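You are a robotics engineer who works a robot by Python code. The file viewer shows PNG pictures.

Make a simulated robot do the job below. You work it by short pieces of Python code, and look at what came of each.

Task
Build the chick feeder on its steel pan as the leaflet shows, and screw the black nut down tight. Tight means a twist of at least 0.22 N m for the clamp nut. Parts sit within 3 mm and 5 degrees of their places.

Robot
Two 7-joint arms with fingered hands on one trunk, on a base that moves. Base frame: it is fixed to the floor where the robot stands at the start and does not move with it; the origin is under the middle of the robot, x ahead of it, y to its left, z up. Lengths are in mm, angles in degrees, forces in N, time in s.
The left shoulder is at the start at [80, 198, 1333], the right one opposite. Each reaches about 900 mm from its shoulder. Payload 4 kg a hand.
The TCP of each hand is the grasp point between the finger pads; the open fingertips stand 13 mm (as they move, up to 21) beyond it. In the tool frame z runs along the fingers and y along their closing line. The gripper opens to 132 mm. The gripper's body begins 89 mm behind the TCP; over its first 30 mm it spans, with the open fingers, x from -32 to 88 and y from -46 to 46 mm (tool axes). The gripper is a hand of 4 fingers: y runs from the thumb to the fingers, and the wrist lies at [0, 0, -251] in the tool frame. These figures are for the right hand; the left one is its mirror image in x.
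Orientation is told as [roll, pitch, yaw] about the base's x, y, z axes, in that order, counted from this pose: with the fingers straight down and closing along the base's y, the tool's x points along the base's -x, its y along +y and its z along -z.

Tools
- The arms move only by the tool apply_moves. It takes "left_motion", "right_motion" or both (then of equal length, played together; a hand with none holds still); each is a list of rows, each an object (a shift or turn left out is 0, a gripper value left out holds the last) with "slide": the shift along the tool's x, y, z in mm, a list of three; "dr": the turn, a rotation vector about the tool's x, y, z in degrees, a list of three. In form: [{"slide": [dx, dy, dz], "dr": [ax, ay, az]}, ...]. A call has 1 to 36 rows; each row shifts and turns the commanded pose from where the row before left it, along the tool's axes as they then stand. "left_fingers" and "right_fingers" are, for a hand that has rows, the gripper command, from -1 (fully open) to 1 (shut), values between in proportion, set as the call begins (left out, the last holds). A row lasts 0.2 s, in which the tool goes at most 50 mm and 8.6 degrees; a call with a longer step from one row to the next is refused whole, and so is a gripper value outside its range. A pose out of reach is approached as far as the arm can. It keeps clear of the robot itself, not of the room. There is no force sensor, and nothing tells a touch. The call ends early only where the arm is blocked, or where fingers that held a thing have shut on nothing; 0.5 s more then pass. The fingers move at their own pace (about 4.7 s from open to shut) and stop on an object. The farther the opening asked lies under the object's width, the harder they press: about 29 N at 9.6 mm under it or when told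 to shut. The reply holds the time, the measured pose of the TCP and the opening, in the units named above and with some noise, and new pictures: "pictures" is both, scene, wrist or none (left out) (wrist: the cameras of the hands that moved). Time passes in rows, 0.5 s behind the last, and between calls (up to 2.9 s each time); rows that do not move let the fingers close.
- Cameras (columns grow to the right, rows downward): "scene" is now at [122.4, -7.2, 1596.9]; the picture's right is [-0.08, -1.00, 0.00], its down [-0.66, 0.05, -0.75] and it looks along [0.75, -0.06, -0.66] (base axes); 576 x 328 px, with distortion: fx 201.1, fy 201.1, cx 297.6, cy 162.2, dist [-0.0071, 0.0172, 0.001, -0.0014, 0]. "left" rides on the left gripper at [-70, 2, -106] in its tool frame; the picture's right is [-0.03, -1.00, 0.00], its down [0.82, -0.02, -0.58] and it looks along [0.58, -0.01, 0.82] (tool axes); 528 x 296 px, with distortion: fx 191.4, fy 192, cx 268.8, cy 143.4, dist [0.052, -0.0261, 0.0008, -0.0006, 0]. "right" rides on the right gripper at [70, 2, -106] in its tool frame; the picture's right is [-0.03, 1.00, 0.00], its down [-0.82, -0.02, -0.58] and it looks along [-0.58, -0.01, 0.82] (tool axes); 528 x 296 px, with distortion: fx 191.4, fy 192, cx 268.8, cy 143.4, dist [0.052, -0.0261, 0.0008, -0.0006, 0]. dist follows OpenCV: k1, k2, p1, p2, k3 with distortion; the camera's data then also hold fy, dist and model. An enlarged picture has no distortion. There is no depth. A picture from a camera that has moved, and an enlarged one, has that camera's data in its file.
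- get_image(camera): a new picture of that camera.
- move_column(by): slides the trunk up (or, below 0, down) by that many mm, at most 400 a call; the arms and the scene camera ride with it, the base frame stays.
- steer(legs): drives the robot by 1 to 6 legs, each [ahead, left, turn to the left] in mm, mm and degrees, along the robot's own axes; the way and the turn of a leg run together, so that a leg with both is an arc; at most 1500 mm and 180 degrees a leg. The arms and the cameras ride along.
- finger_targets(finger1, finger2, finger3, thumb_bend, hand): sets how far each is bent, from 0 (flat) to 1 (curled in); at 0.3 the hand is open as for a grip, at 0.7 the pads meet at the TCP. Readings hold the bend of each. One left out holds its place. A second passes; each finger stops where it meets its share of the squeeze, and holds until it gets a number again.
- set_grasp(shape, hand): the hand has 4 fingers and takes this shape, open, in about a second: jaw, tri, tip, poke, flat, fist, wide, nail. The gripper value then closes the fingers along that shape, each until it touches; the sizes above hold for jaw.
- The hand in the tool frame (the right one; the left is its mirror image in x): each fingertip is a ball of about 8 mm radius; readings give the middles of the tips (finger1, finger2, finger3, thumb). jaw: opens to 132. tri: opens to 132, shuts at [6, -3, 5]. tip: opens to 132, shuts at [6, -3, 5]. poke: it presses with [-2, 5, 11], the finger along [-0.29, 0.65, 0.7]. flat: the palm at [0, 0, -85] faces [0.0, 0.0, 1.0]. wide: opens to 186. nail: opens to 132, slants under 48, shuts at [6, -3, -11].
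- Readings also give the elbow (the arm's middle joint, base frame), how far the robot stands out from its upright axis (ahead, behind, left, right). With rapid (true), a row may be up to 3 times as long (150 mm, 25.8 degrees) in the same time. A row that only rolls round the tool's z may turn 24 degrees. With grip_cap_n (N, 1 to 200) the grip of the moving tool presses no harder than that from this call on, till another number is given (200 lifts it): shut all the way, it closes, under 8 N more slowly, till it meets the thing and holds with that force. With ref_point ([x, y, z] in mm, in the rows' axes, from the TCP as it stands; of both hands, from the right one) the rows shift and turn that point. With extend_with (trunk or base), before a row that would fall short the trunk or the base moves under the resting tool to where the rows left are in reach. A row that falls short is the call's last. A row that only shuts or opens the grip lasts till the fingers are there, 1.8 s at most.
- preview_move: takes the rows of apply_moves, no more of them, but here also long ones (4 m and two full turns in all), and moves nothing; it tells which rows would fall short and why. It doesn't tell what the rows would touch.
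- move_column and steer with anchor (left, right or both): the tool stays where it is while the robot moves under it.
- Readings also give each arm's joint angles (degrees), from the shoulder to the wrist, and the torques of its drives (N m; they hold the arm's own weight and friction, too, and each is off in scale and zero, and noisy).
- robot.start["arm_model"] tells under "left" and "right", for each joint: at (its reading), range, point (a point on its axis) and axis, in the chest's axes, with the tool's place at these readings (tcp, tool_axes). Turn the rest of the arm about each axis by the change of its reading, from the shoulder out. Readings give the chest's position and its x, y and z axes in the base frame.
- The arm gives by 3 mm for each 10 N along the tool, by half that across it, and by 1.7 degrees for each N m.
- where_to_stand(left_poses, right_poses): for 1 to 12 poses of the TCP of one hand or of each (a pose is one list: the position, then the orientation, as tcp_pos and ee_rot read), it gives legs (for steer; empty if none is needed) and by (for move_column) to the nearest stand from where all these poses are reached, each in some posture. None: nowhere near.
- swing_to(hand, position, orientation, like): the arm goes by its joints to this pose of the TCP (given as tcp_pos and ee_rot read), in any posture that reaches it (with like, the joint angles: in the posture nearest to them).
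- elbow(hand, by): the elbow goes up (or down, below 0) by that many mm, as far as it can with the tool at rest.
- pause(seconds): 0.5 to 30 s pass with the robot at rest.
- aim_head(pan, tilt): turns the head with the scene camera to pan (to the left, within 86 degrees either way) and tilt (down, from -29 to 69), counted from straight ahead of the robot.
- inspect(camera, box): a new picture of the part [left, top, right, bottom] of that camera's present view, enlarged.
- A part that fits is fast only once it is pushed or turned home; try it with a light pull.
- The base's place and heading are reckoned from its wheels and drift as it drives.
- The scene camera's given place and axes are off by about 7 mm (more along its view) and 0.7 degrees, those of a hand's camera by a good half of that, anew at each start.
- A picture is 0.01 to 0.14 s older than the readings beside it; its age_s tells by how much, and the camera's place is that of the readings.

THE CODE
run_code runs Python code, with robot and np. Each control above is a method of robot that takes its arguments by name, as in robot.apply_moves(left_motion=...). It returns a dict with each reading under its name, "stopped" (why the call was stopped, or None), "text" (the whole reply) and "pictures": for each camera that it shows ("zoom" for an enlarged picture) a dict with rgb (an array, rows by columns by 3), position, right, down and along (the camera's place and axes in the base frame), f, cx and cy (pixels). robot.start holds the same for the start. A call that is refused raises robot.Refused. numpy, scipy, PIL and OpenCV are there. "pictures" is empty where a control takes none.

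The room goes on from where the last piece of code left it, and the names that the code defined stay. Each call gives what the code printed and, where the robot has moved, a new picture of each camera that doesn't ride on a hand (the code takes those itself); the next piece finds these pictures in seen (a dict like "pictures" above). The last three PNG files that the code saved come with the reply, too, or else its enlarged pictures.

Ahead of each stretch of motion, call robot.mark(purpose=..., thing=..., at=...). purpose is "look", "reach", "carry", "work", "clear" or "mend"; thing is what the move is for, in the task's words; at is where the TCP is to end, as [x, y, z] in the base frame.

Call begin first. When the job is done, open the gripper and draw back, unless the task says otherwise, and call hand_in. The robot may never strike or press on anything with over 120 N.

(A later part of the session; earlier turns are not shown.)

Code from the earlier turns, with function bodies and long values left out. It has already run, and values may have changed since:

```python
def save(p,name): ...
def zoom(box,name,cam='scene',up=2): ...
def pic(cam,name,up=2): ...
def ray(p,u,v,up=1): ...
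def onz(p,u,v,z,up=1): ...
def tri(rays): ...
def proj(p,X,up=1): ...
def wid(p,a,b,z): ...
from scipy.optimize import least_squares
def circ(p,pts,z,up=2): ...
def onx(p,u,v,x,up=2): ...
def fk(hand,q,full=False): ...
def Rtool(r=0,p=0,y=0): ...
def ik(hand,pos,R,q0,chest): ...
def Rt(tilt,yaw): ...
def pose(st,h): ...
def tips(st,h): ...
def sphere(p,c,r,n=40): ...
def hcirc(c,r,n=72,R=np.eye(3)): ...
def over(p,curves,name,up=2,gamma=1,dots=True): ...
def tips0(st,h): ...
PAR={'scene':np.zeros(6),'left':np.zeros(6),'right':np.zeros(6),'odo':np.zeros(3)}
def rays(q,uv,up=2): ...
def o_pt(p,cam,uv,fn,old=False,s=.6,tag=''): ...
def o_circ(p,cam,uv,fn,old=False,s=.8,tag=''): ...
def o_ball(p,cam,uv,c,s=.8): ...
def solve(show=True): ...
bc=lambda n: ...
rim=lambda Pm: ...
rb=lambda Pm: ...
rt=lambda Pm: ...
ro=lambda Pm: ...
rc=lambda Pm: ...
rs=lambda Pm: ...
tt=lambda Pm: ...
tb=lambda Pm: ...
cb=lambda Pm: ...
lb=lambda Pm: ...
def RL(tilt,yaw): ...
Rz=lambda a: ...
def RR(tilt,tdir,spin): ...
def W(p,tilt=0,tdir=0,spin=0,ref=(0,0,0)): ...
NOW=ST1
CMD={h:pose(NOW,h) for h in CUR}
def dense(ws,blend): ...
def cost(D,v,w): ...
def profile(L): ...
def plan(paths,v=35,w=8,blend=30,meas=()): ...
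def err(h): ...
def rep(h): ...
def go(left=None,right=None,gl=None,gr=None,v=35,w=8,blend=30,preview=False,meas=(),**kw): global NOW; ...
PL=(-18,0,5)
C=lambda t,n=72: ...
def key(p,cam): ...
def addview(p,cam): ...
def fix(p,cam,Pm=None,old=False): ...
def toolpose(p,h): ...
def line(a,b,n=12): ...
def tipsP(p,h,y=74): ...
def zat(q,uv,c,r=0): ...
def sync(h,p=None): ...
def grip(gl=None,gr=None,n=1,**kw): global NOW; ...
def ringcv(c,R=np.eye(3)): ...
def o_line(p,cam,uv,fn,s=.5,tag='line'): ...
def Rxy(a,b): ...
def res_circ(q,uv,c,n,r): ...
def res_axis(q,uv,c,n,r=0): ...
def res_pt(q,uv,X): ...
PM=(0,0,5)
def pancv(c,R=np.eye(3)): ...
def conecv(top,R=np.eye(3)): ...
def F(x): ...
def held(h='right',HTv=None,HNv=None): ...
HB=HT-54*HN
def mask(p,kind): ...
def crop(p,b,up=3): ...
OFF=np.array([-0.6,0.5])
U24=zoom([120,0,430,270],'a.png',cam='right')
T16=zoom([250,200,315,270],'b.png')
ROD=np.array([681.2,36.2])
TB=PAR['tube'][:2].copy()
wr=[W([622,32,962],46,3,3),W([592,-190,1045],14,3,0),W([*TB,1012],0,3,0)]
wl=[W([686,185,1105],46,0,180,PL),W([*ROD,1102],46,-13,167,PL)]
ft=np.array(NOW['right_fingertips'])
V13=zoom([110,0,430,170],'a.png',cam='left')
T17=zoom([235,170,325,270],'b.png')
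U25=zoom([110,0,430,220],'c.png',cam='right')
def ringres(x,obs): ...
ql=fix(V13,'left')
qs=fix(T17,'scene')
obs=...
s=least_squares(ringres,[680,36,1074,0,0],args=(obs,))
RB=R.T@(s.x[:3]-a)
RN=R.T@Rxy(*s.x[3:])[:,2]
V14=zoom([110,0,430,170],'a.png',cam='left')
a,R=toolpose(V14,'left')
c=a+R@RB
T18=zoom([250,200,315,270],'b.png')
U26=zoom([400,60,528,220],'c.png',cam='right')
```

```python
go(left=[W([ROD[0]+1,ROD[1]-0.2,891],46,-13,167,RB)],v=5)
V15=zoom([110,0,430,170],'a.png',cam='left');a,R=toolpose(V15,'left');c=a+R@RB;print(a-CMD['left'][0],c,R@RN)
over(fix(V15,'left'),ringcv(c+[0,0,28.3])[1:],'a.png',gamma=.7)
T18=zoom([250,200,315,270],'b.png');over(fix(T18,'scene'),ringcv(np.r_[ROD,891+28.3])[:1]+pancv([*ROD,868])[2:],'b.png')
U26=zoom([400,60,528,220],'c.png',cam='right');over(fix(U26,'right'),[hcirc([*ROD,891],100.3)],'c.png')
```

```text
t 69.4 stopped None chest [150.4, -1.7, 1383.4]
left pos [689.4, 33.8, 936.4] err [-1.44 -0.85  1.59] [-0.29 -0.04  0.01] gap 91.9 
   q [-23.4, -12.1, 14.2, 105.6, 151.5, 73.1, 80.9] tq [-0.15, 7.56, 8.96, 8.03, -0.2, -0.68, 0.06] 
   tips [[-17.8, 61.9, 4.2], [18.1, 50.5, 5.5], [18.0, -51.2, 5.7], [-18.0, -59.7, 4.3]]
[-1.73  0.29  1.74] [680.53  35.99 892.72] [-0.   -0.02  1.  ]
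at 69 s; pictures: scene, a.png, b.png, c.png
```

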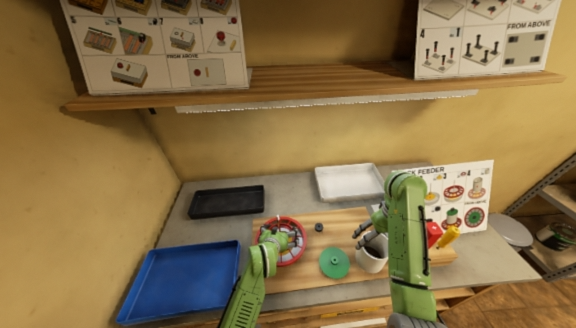

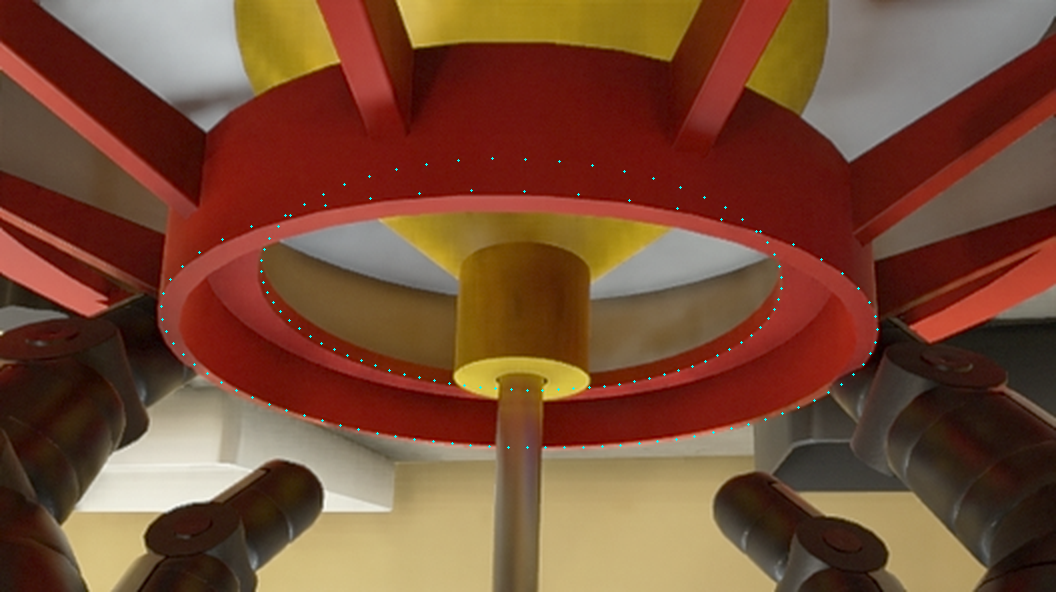

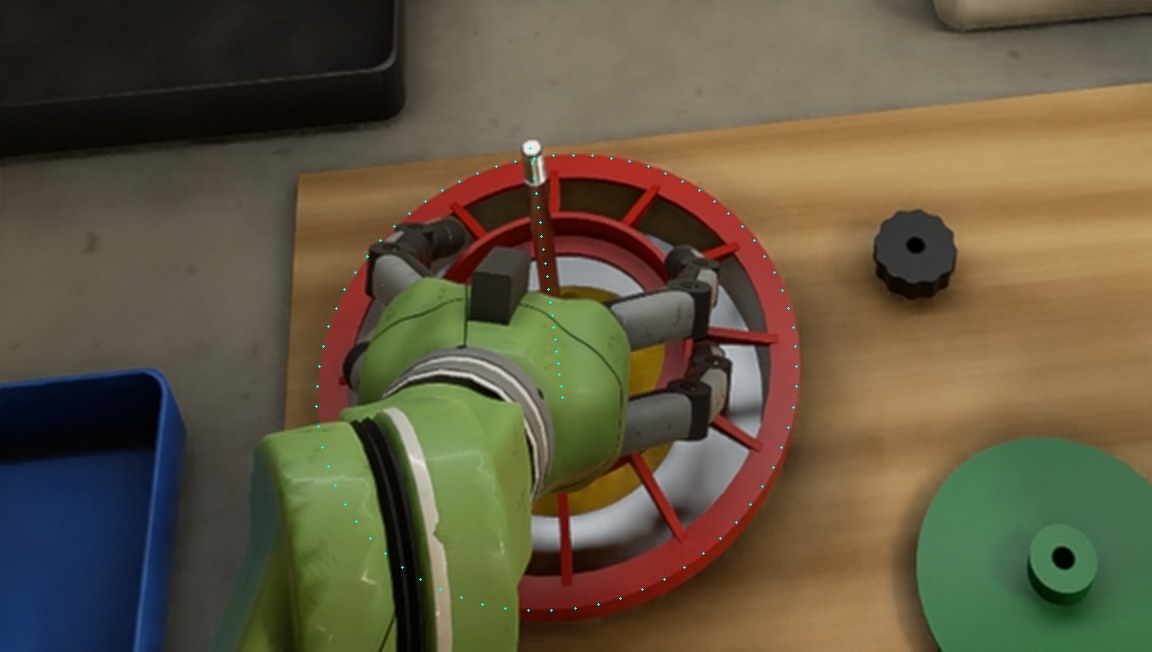

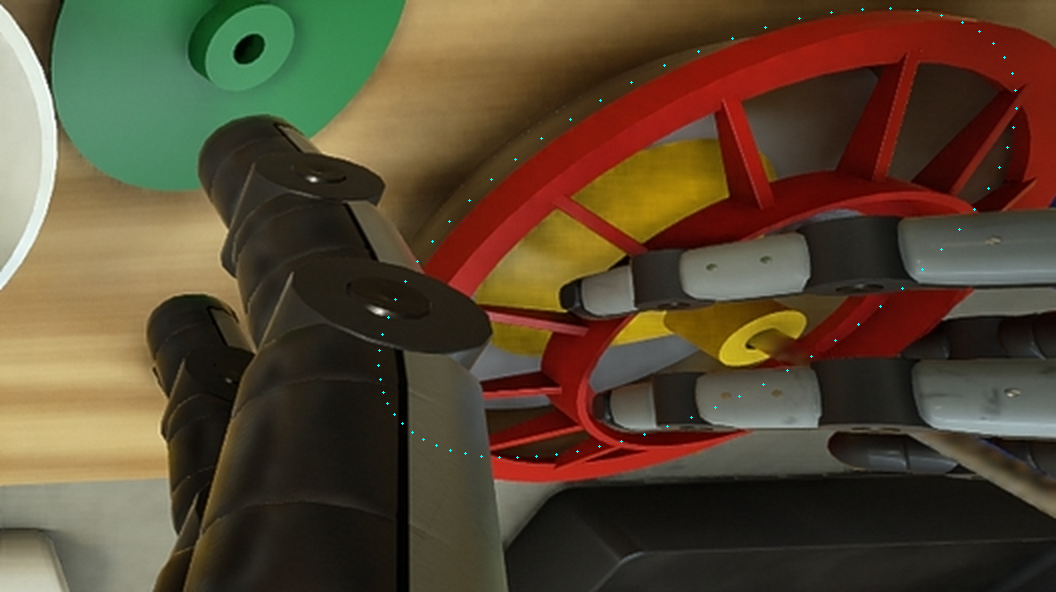

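```python
go(left=[W([ROD[0]+1,ROD[1]-0.2,888],46,-13,167,RB)],v=5)
V16=zoom([110,0,430,170],'a.png',cam='left');a,R=toolpose(V16,'left');c=a+R@RB;print(a-CMD['left'][0],c,R@RN)
over(fix(V16,'left'),ringcv(c+[0,0,28.3])[1:],'a.png',gamma=.7)
robot.mark(purpose='clear',thing='red ring of the chick feeder',at=[600,230,1010])
grip(gl=130)
V17=zoom([110,0,430,170],'b.png',cam='left');over(fix(V17,'left'),ringcv(np.r_[ROD,891+28.3])[1:],'b.png',gamma=.7)
U26=zoom([400,60,528,220],'c.png',cam='right');over(fix(U26,'right'),[hcirc([*ROD,891],100.3)],'c.png')
```

```text
t 70.0 stopped None chest [149.1, -0.6, 1383.5]
left pos [689.8, 32.9, 934.5] err [-1.04 -1.75  2.69] [-0.18 -0.16  0.06] gap 92.2 
   q [-23.4, -12.1, 14.0, 105.4, 151.5, 72.5, 81.2] tq [-0.04, 5.92, 6.54, 5.99, -0.16, -0.2, 0.16] 
   tips [[-17.8, 61.9, 4.2], [18.1, 50.5, 5.5], [18.0, -51.2, 5.7], [-18.0, -59.7, 4.3]]
[-0.95 -1.04  2.76] [681.48  34.79 890.71] [-0.01 -0.02  1.  ]
t 71.7 stopped None
left pos [688.9, 32.6, 932.6] err [-1.94 -2.05  0.79] [-0.18 -0.16  0.06] gap 129.2 
   q [-23.5, -12.1, 13.8, 105.2, 151.5, 72.2, 81.4] tq [-0.1, 6.86, 8.24, 8.1, -0.2, -0.61, 0.12] 
   tips [[-18.1, 73.7, 4.9], [18.0, 73.0, 5.0], [18.0, -73.4, 4.8], [-17.9, -73.1, 4.6]]
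   bend [0.3, 0.31, 0.31, 0.31]
at 72 s; pictures: scene, a.png, b.png, c.png
```

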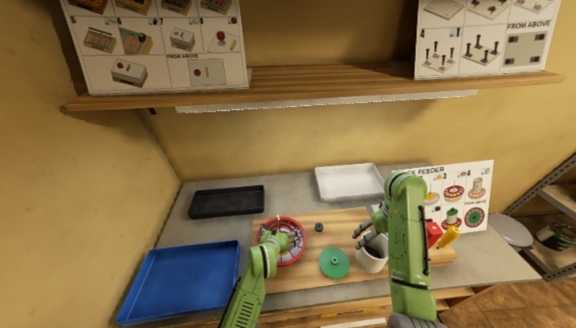

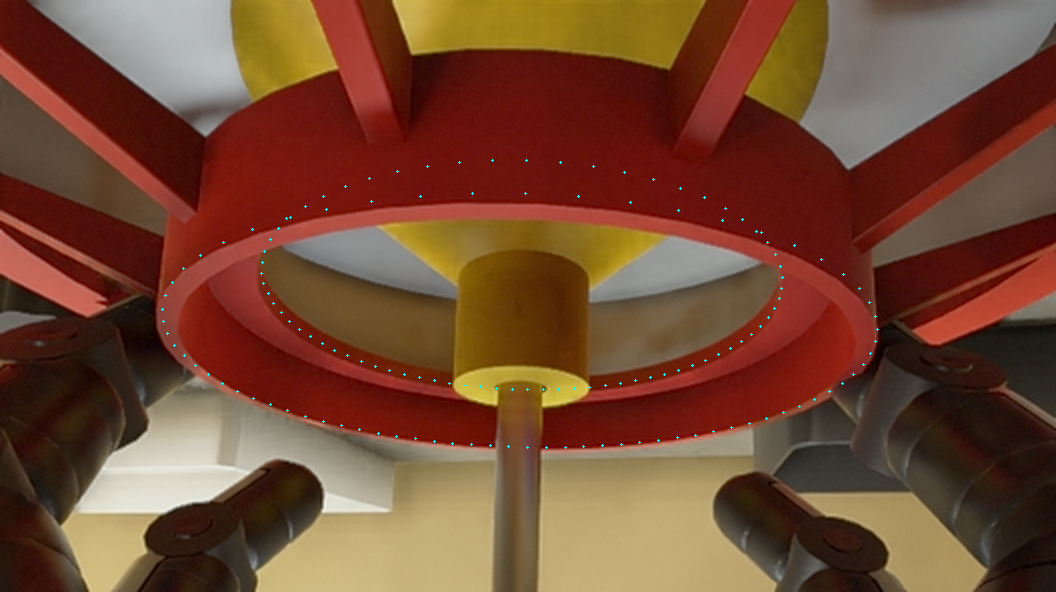

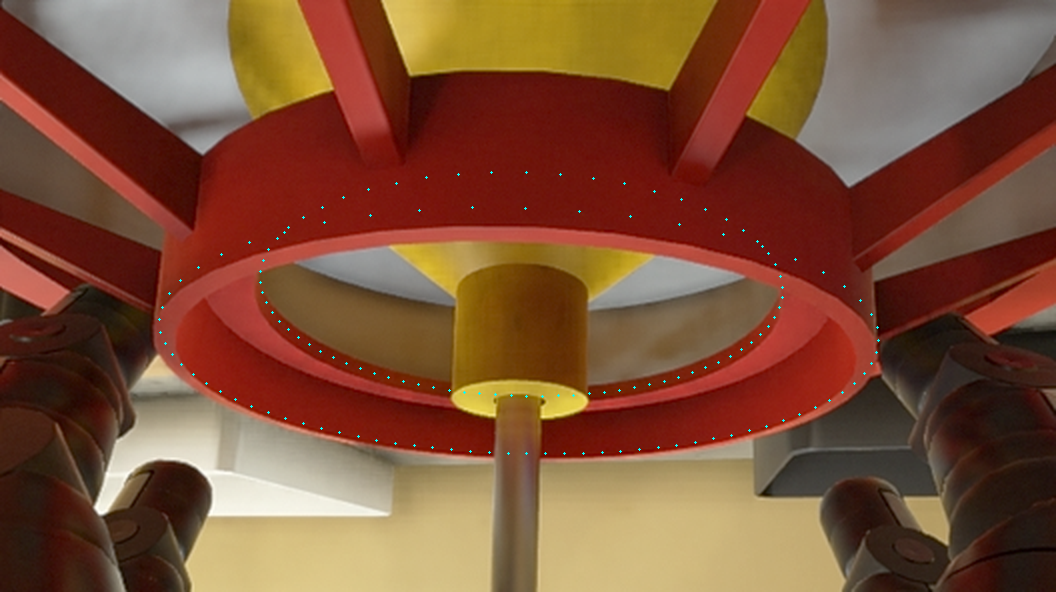

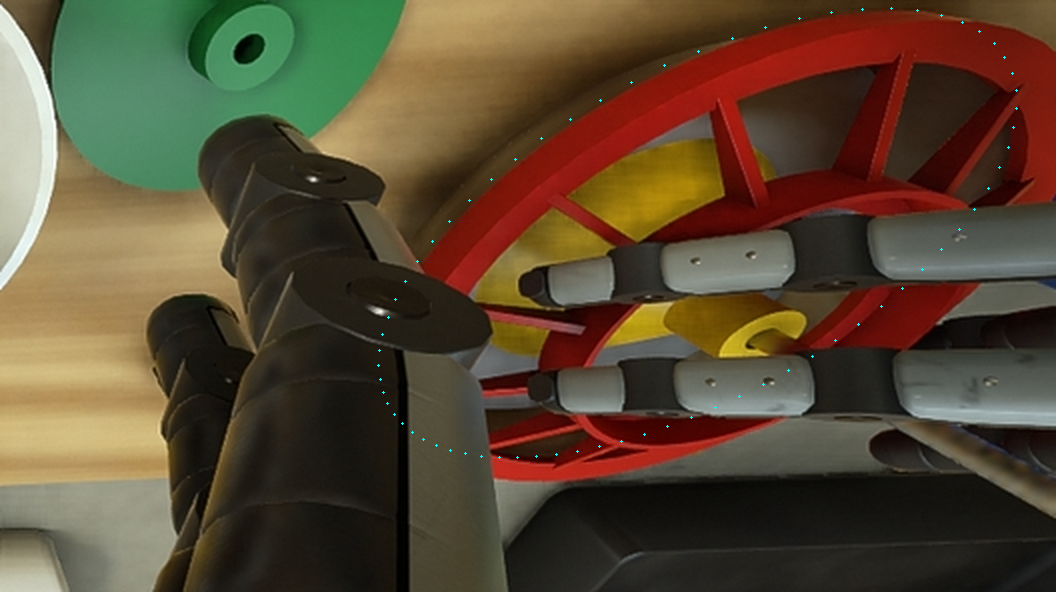

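```python
wl=[W([626,49,975],46,-13,167,PL),W([598,110,1025],40,-22,158,PL),W([610,235,1075],30,-38,142,PL)]
q0=np.array(NOW['left_joint angles'])
for s in wl:
    q0,e=ik('left',s[:3],RR(*s[3:]),q0,np.array(NOW['chest position']));print(q0.round(0),round(e,1))
q=fix(U25,'right');print(circ(q,[(360,265),(540,101),(710,260),(530,429),(420,140),(660,142),(410,387),(660,380)],978.6),toolpose(U25,'right')[0]-CMD['right'][0],toolpose(U26,'right')[0]-CMD['right'][0],err('right'))
wr=[W([TB[0]-1.2,TB[1],953],0,3,0,PM)]
_=go(left=wl,right=wr,preview=True,v=25,blend=[15,30])
```

```text
[-25. -22.  20. 119. 146.  86.  77.] 0.0
[ -8. -27.  32. 125. 154. 109.  44.] 0.0
[ 20. -27.  67.  91. 147. 148. -13.] 0.0
(array([ 592.34, -294.19]), np.float64(52.29811362966843), np.float64(0.5632738497515123)) [1.46 0.33 1.15] [1.36 0.37 1.15] (array([ 1.97,  0.52, -0.5 ]), array([0.2, 0. , 0.4]))
rows [14, 14] every row is in reach
left fingertips at the last pose, as now bent (base frame): [[563.0, 176.0, 1075.0], [587.0, 157.0, 1093.0], [677.0, 272.0, 1093.0], [652.0, 291.0, 1075.0]]
right fingertips at the last pose, as now bent (base frame): [[573.0, -222.0, 952.0], [609.0, -221.0, 953.0], [609.0, -369.0, 953.0], [572.0, -370.0, 952.0]]
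at 72 s; pictures: scene
```

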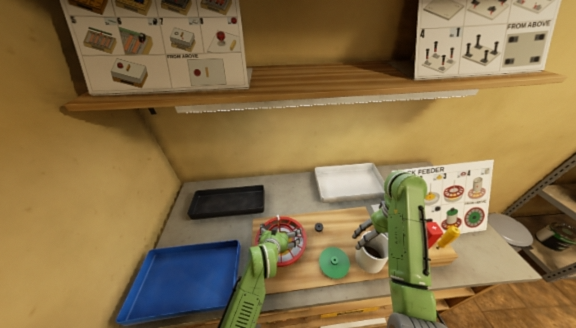

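```python
wr=[W([590.8,-294.6,953],0,3,0,PM)]
robot.mark(purpose='reach',thing='white tube of the chick feeder',at=wr[0][:3].round().tolist())
go(left=wl,right=wr,v=25,blend=[15,30])
T19=zoom([250,200,315,270],'b.png');over(fix(T19,'scene'),ringcv(np.r_[ROD,892.7+28.3])+pancv([*ROD,868])[2:],'b.png')
V18=zoom([150,20,380,200],'a.png',cam='left');over(fix(V18,'left'),ringcv(np.r_[ROD,892.7+28.3])+pancv([*ROD,868])[2:],'a.png')
U27=zoom([110,0,430,260],'c.png',cam='right');over(fix(U27,'right'),[C(tt(PAR))],'c.png')
```

```text
t 75.5 stopped None chest [150.7, -1.3, 1384.7]
left pos [618.2, 225.8, 1088.9] err [-2.11 -1.14  0.57] [-0.18 -0.37  0.35] gap 129.0 
   q [20.1, -19.9, 54.9, 101.0, 141.7, 155.8, -17.6] tq [-1.08, 7.49, 10.24, 6.01, 0.23, 0.01, 0.11] 
   tips [[-18.1, 73.7, 4.9], [18.0, 73.0, 5.0], [18.0, -73.4, 4.8], [-17.9, -73.1, 4.6]]
right pos [591.0, -295.3, 958.6] err [ 0.2 -0.7  0.6] [0.2 0.  0.4] gap 131.9 
   q [15.3, -23.3, 67.4, 66.6, 123.2, 143.9, 17.6] tq [0.46, 12.37, 8.69, 5.59, -0.03, -0.02, 0.01] 
   tips [[18.2, 73.7, 5.7], [-18.6, 74.0, 4.8], [-18.4, -74.0, 5.6], [18.2, -74.2, 5.9]]
at 76 s; pictures: scene, b.png, a.png, c.png
```

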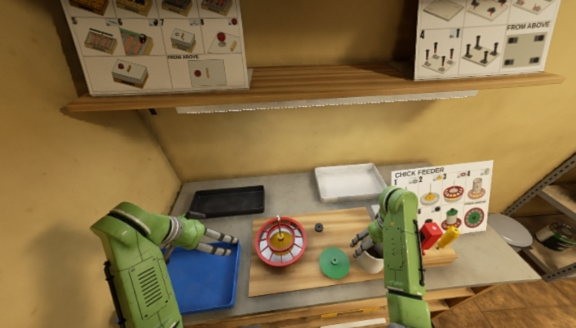

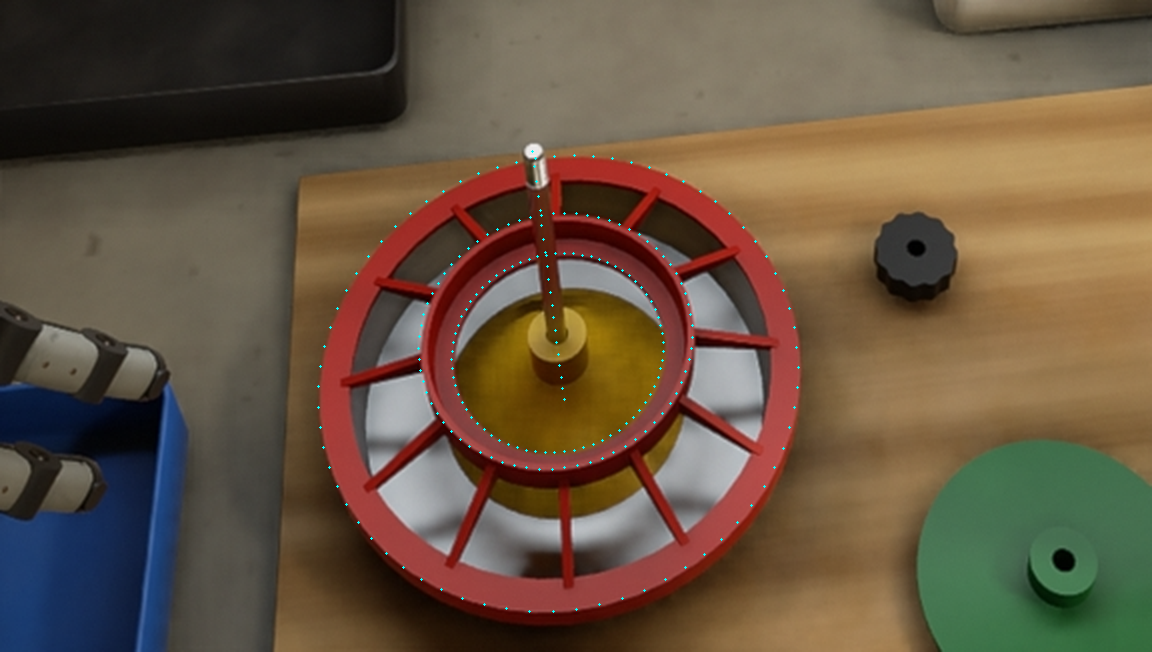

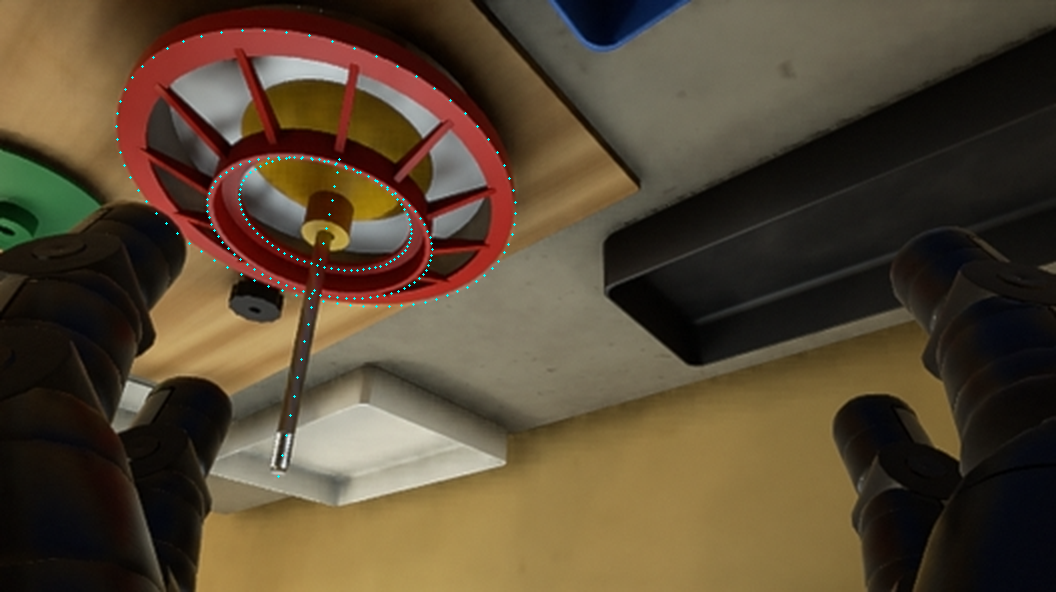

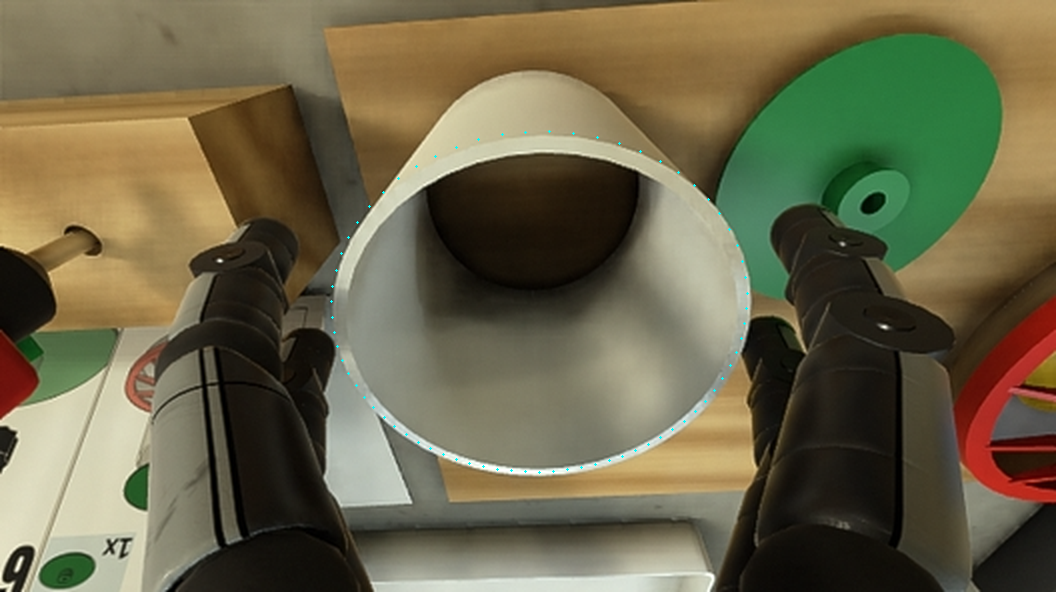

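```python
grip(gr=86,grip_cap_n=14)
U28=zoom([110,0,430,260],'c.png',cam='right');over(fix(U28,'right'),[C(tt(PAR)),C(tb(PAR))],'c.png')
ROD=np.array([681.3,36.0])
wr=[W([595,-290,990],0,3,0,PM),W([680,-150,1120],0,3,8,PM),W([690,-50,1158],0,3,12,PM),W([*ROD,1158],0,3,15,PM)]
q0=np.array(NOW['right_joint angles'])
for s in wr:
    q0,e=ik('right',s[:3],RR(*s[3:]),q0,np.array(NOW['chest position']));print(q0.round(0),round(e,1))
_=go(right=wr,preview=True,v=25,blend=[25,40,30])
```

```text
t 77.1 stopped None
right pos [591.0, -295.3, 958.6] err [ 0.2 -0.7  0.6] [0.2 0.  0.4] gap 90.6 
   q [15.3, -23.3, 67.4, 66.6, 123.2, 143.9, 17.6] tq [0.11, 12.43, 9.21, 5.62, -0.21, 0.0, 0.05] 
   tips [[17.8, 51.2, 6.3], [-17.9, 50.5, 6.1], [-18.0, -54.1, 4.7], [18.8, -55.0, 6.1]]
   bend [0.44, 0.44, 0.42, 0.43]
[ 14. -25.  76.  62. 118. 151.  14.] 0.0
[ -6.   1.  93.  24. 106. 164.  14.] 0.0
[-18.  16.  89.  13. 106. 164.  22.] 0.0
[-27.  24.  79.  16. 106. 164.  28.] 0.0
rows [20] every row is in reach
right fingertips at the last pose, as now bent (base frame): [[650.0, 80.0, 1158.0], [685.0, 89.0, 1158.0], [712.0, -12.0, 1159.0], [677.0, -23.0, 1158.0]]
at 77 s; pictures: scene, c.png
```

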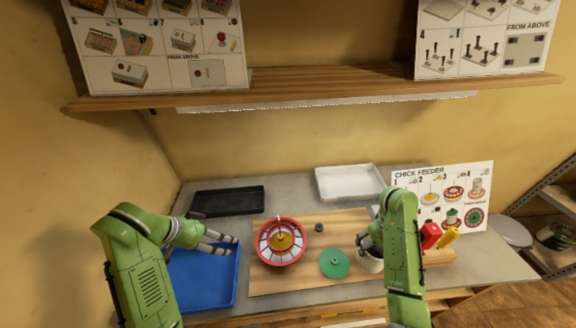

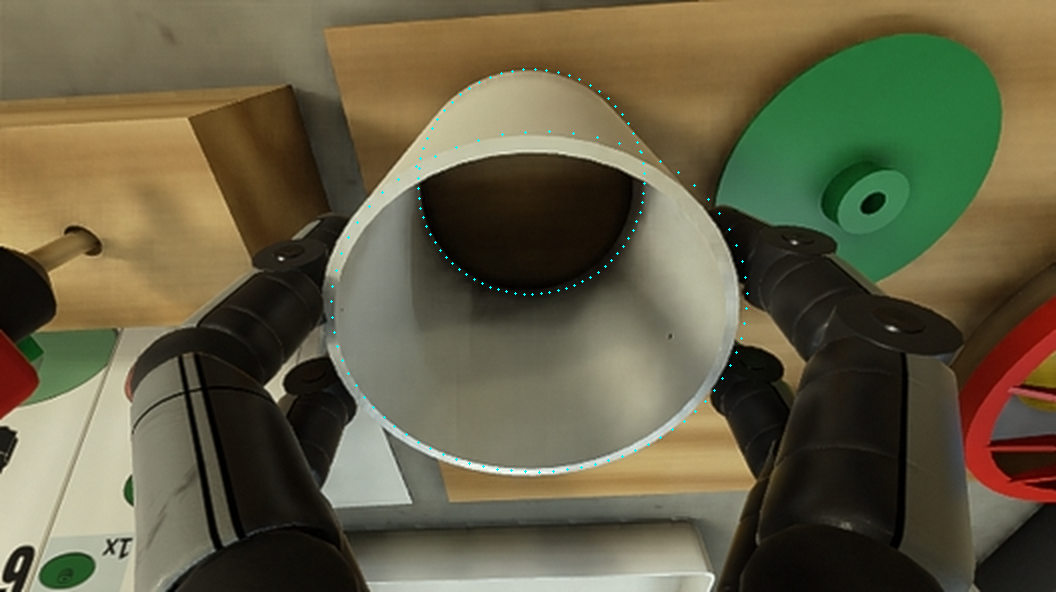

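```python
robot.mark(purpose='carry',thing='white tube of the chick feeder',at=[681,37,1005])
go(right=wr[:3],v=25,blend=[25,40])
U29=zoom([110,0,430,260],'c.png',cam='right');a,R=toolpose(U29,'right');c=a+R@[-1.5,-2,90.5];print(c)
over(fix(U29,'right'),[hcirc(c,51.6),hcirc(c+[0,0,110.5],51.6)],'c.png')
V19=zoom([130,60,330,260],'a.png',cam='left');over(fix(V19,'left'),[hcirc(c,51.6),hcirc(c+[0,0,110.5],51.6)],'a.png')
```

```text
t 81.5 stopped None chest [150.4, 0.6, 1386.2]
right pos [689.5, -50.8, 1163.5] err [-0.5 -0.8  0.5] [ 0.18  0.14 -0.2 ] gap 90.5 
   q [-17.4, 14.9, 90.4, 13.2, 105.1, 165.1, 20.6] tq [0.23, 22.71, 9.15, 5.67, 0.0, 0.02, 0.05] 
   tips [[17.8, 51.2, 6.3], [-18.0, 51.2, 4.4], [-18.0, -54.1, 4.7], [18.8, -55.0, 6.1]]
[ 691.27  -52.01 1072.86]
at 82 s; pictures: scene, c.png, a.png
```

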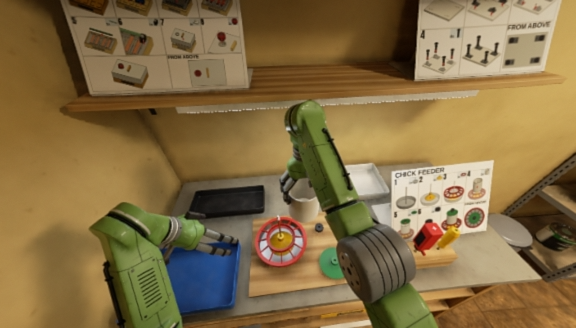

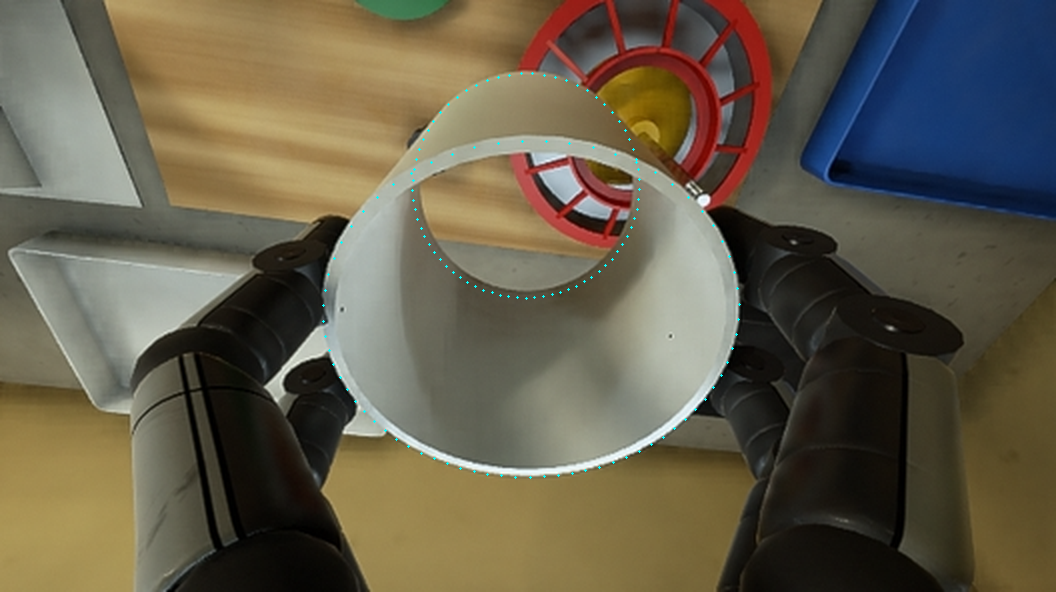

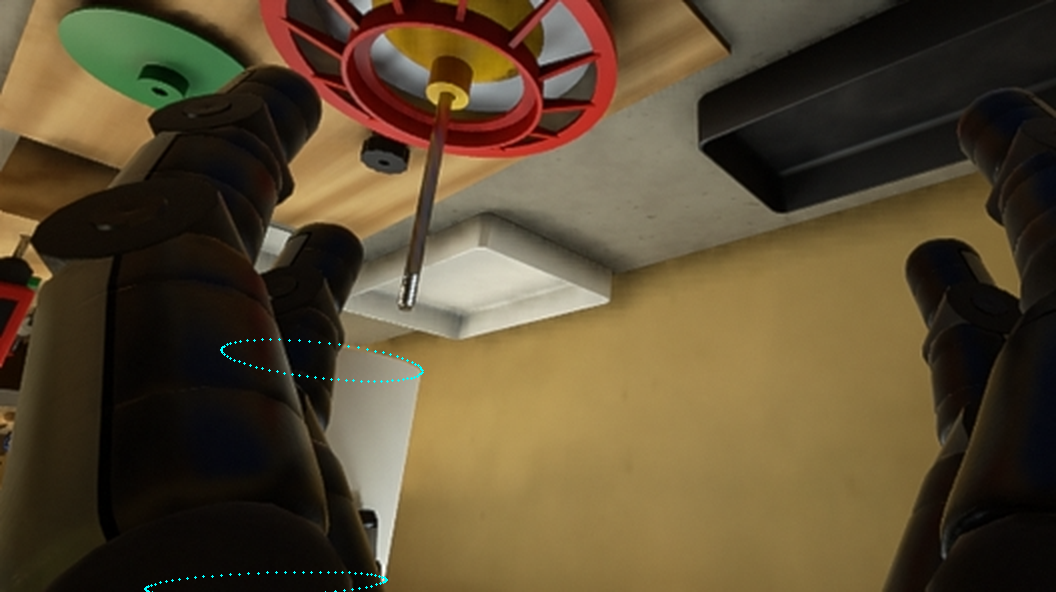

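```python
TBH=np.array([-1.0,-1.8,90.5])
go(right=[W([*ROD,1072],0,3,15,TBH),W([*ROD,933],0,3,15,TBH)],v=24,blend=14)
U30=zoom([170,0,380,150],'c.png',cam='right');a,R=toolpose(U30,'right');c=a+R@TBH;print(c)
over(fix(U30,'right'),[hcirc(c,51.6),hcirc([*ROD,927],56.2)],'c.png')
V20=zoom([150,30,260,125],'a.png',cam='left');over(fix(V20,'left'),[hcirc(c,51.6,36),hcirc([*ROD,927],56.2,36)],'a.png')
T20=zoom([255,215,310,265],'b.png');over(fix(T20,'scene'),[hcirc(c,51.6,36),hcirc([*ROD,927],56.2,36)],'b.png')
```

```text
t 84.3 stopped None chest [151.1, 1.5, 1379.2]
right pos [681.2, 36.9, 1023.2] err [ 1.33 -0.58 -0.3 ] [-0.05  0.19  0.2 ] gap 90.5 
   q [-27.3, 11.3, 66.7, 29.8, 127.6, 138.0, 49.9] tq [0.35, 22.3, 10.33, 6.15, 0.08, -0.04, 0.07] 
   tips [[17.8, 51.2, 6.3], [-18.0, 51.2, 4.4], [-18.0, -54.1, 4.7], [18.8, -55.0, 6.1]]
[680.27  36.26 932.15]
at 84 s; pictures: scene, c.png, a.png, b.png
```

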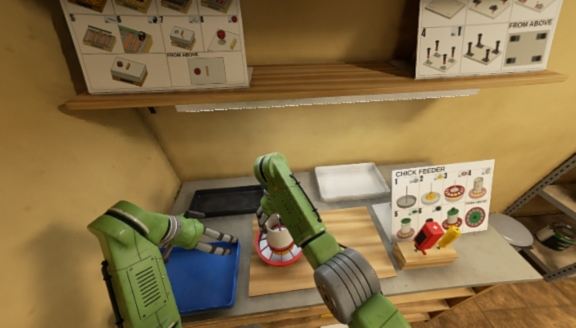

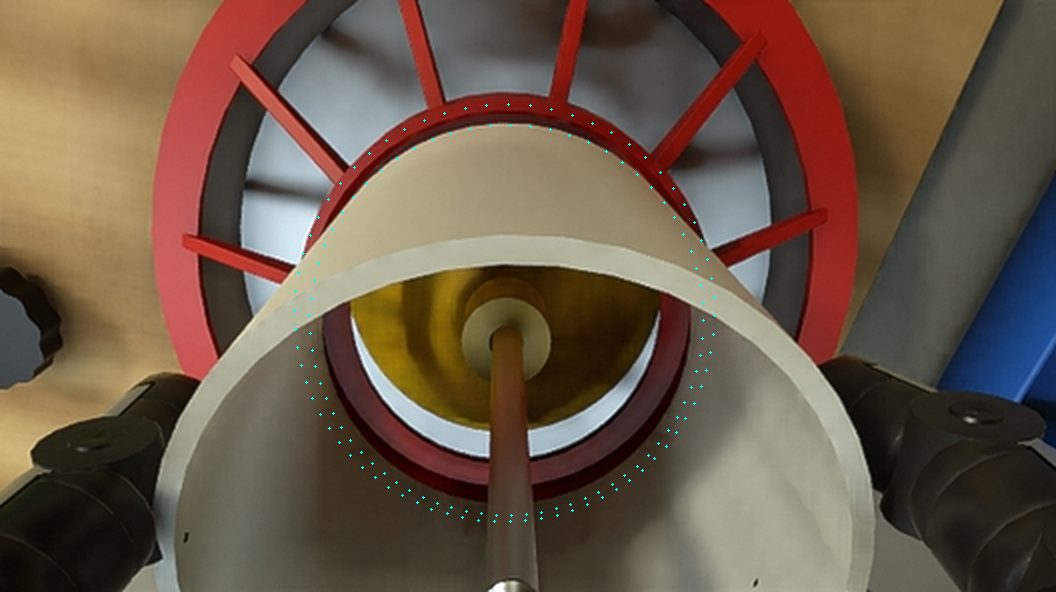

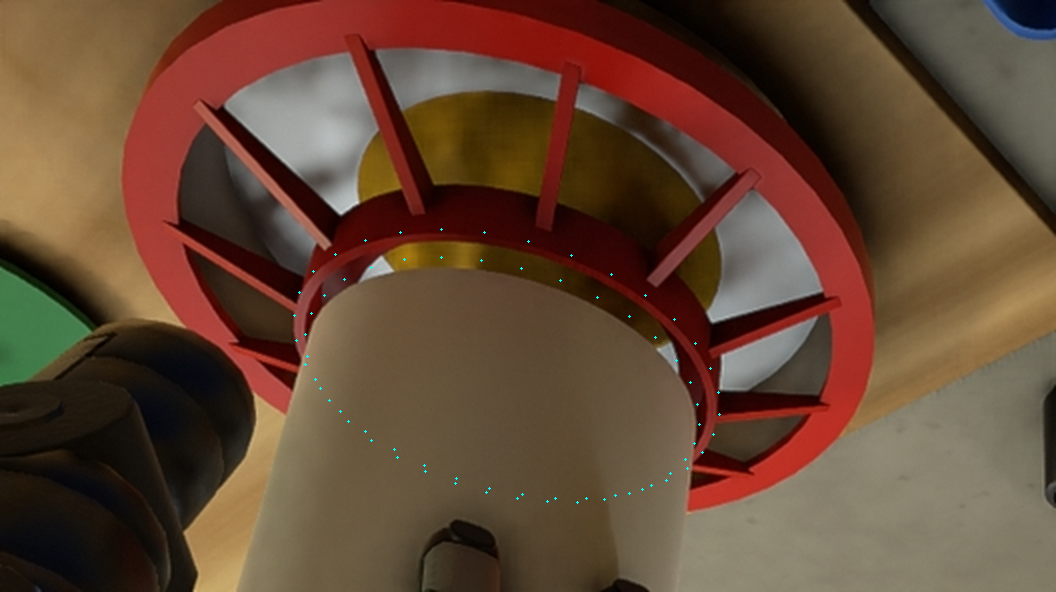

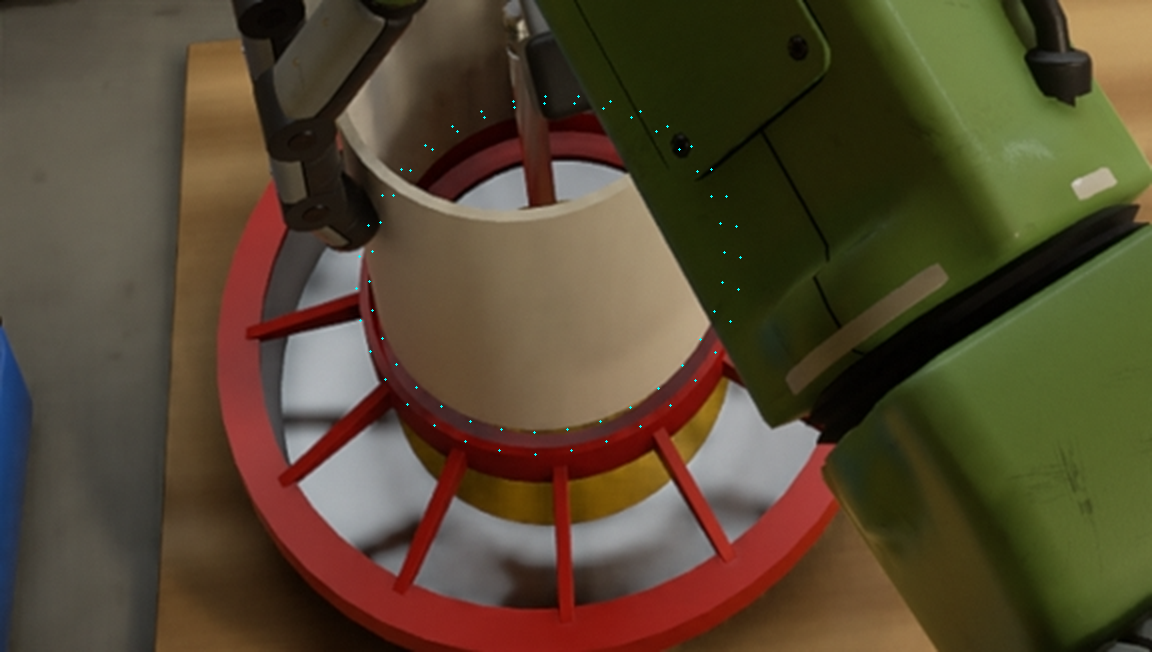

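```python
go(right=[W([*ROD,913.5],0,3,15,TBH)],v=5)
U30=zoom([170,0,380,150],'c.png',cam='right');a,R=toolpose(U30,'right');c=a+R@TBH;print(c)
V20=zoom([150,30,260,125],'a.png',cam='left');over(fix(V20,'left'),[hcirc([*ROD,927],56.2,36)],'a.png')
```

```text
t 86.0 stopped None chest [151.0, 1.3, 1379.2]
right pos [679.1, 37.6, 1005.7] err [-0.77  0.12  1.7 ] [-0.03  0.1   0.2 ] gap 90.6 
   q [-27.4, 10.6, 63.9, 31.9, 129.5, 135.3, 51.9] tq [0.4, 23.12, 9.39, 5.65, 0.15, 0.02, 0.02] 
   tips [[17.8, 51.2, 6.3], [-17.9, 51.0, 5.7], [-18.0, -54.1, 4.7], [18.8, -55.0, 6.1]]
[679.21  34.62 914.3 ]
at 86 s; pictures: scene, c.png, a.png
```

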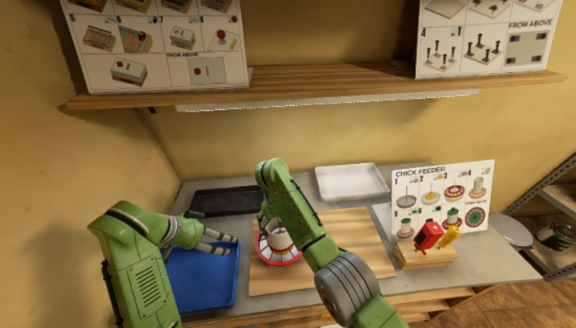

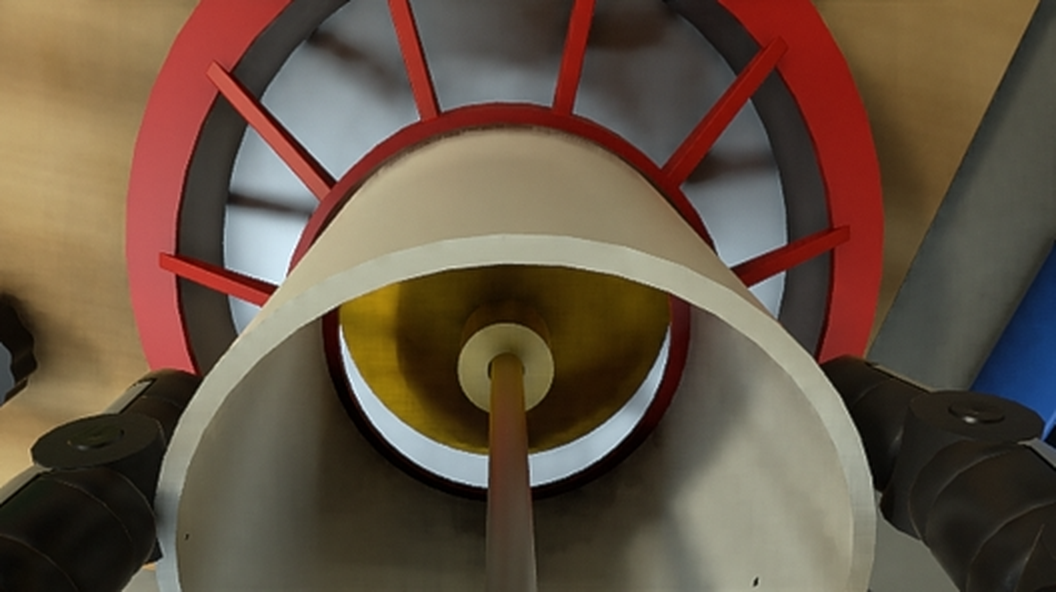

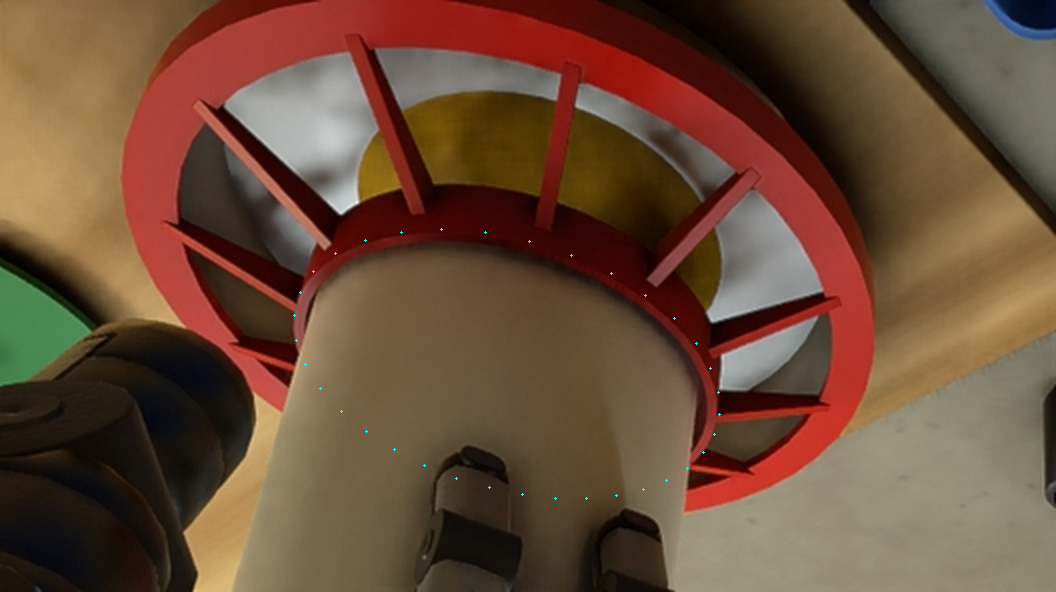

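```python
go(right=[W([ROD[0]+.5,ROD[1],911.5],0,3,15,TBH)],v=5)
robot.mark(purpose='clear',thing='white tube of the chick feeder',at=[680,37,1085])
grip(gr=124)
go(right=[W([680,37,1085],0,3,15)],v=28)
U31=zoom([150,0,400,170],'c.png',cam='right');over(fix(U31,'right'),[hcirc([*ROD,1025.5],51.6,36),[[*ROD,1058.8]]],'c.png')
LD=PAR['lid'][:2].copy();PK2=(18,0,5)
robot.mark(purpose='reach',thing='green lid of the chick feeder',at=W([*LD,890],0,3,10,PK2)[:3].round().tolist())
go(right=[W([635,-95,1080],0,3,12),W([*LD,915],0,3,10,PK2)],v=26,gr=42,blend=35)
U32=zoom([190,30,350,160],'a.png',cam='right');a,R=toolpose(U32,'right');print(a+R@PK2)
def lidcv(top,R=np.eye(3)):
    top=np.array(top,float);return [hcirc(top,13,24,R),hcirc(top,4.7,10,R),hcirc(top+R@[0,0,-13],13,24,R),hcirc(top+R@[0,0,-15.7],56.1,72,R)]
over(fix(U32,'right'),lidcv(PAR['lid']),'a.png')
T21=zoom([250,200,315,270],'b.png');over(fix(T21,'scene'),[hcirc([*ROD,1025.5],51.6,36),[[*ROD,1058.8]]],'b.png')
```

```text
t 86.5 stopped None chest [150.6, 1.2, 1379.2]
right pos [679.4, 37.6, 1005.3] err [-0.97  0.12  3.3 ] [0.07 0.12 0.2 ] gap 90.5 
   q [-27.3, 10.7, 63.7, 31.9, 129.7, 135.1, 52.0] tq [0.54, 20.44, 8.66, 5.05, 0.15, -0.14, 0.1] 
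   tips [[17.8, 51.2, 6.3], [-17.9, 51.0, 5.7], [-18.0, -54.1, 4.7], [18.8, -55.0, 6.1]]
t 88.1 stopped None
right pos [680.6, 35.4, 1001.8] err [ 0.23 -2.08 -0.2 ] [-0.05  0.19  0.2 ] gap 122.6 
   q [-27.3, 10.8, 63.4, 32.0, 129.8, 134.9, 52.1] tq [0.02, 21.93, 9.7, 5.67, -0.02, 0.05, 0.05] 
   tips [[18.0, 70.6, 4.6], [-17.4, 69.9, 5.0], [-18.1, -70.3, 6.1], [17.2, -69.7, 4.7]]
   bend [0.33, 0.33, 0.32, 0.33]
t 89.5 stopped None chest [151.0, 1.5, 1379.2]
right pos [678.9, 37.1, 1086.8] err [-1.1  0.1  1.8] [0.07 0.12 0.2 ] gap 122.9 
   q [-27.4, 14.5, 75.4, 22.9, 119.8, 148.2, 42.2] tq [0.18, 23.03, 9.4, 5.14, -0.09, 0.04, 0.0] 
   tips [[18.0, 70.6, 4.6], [-17.4, 69.9, 5.0], [-18.1, -70.3, 6.1], [17.2, -69.7, 4.7]]
t 92.8 stopped None chest [150.0, -0.2, 1378.6]
right pos [604.0, -157.4, 919.7] err [-0.63 -1.99 -0.3 ] [0.18 0.13 0.3 ] gap 40.2 
   q [-6.1, -24.8, 68.7, 60.5, 131.9, 131.7, 37.8] tq [0.74, 12.79, 8.98, 5.53, 0.09, -0.07, 0.07] 
   tips [[17.9, 29.1, 4.9], [-18.0, 28.9, 5.2], [-18.4, -29.3, 4.7], [18.3, -29.2, 5.9]]
[ 586.02 -160.83  915.88]
at 93 s; pictures: scene, c.png, a.png, b.png
```

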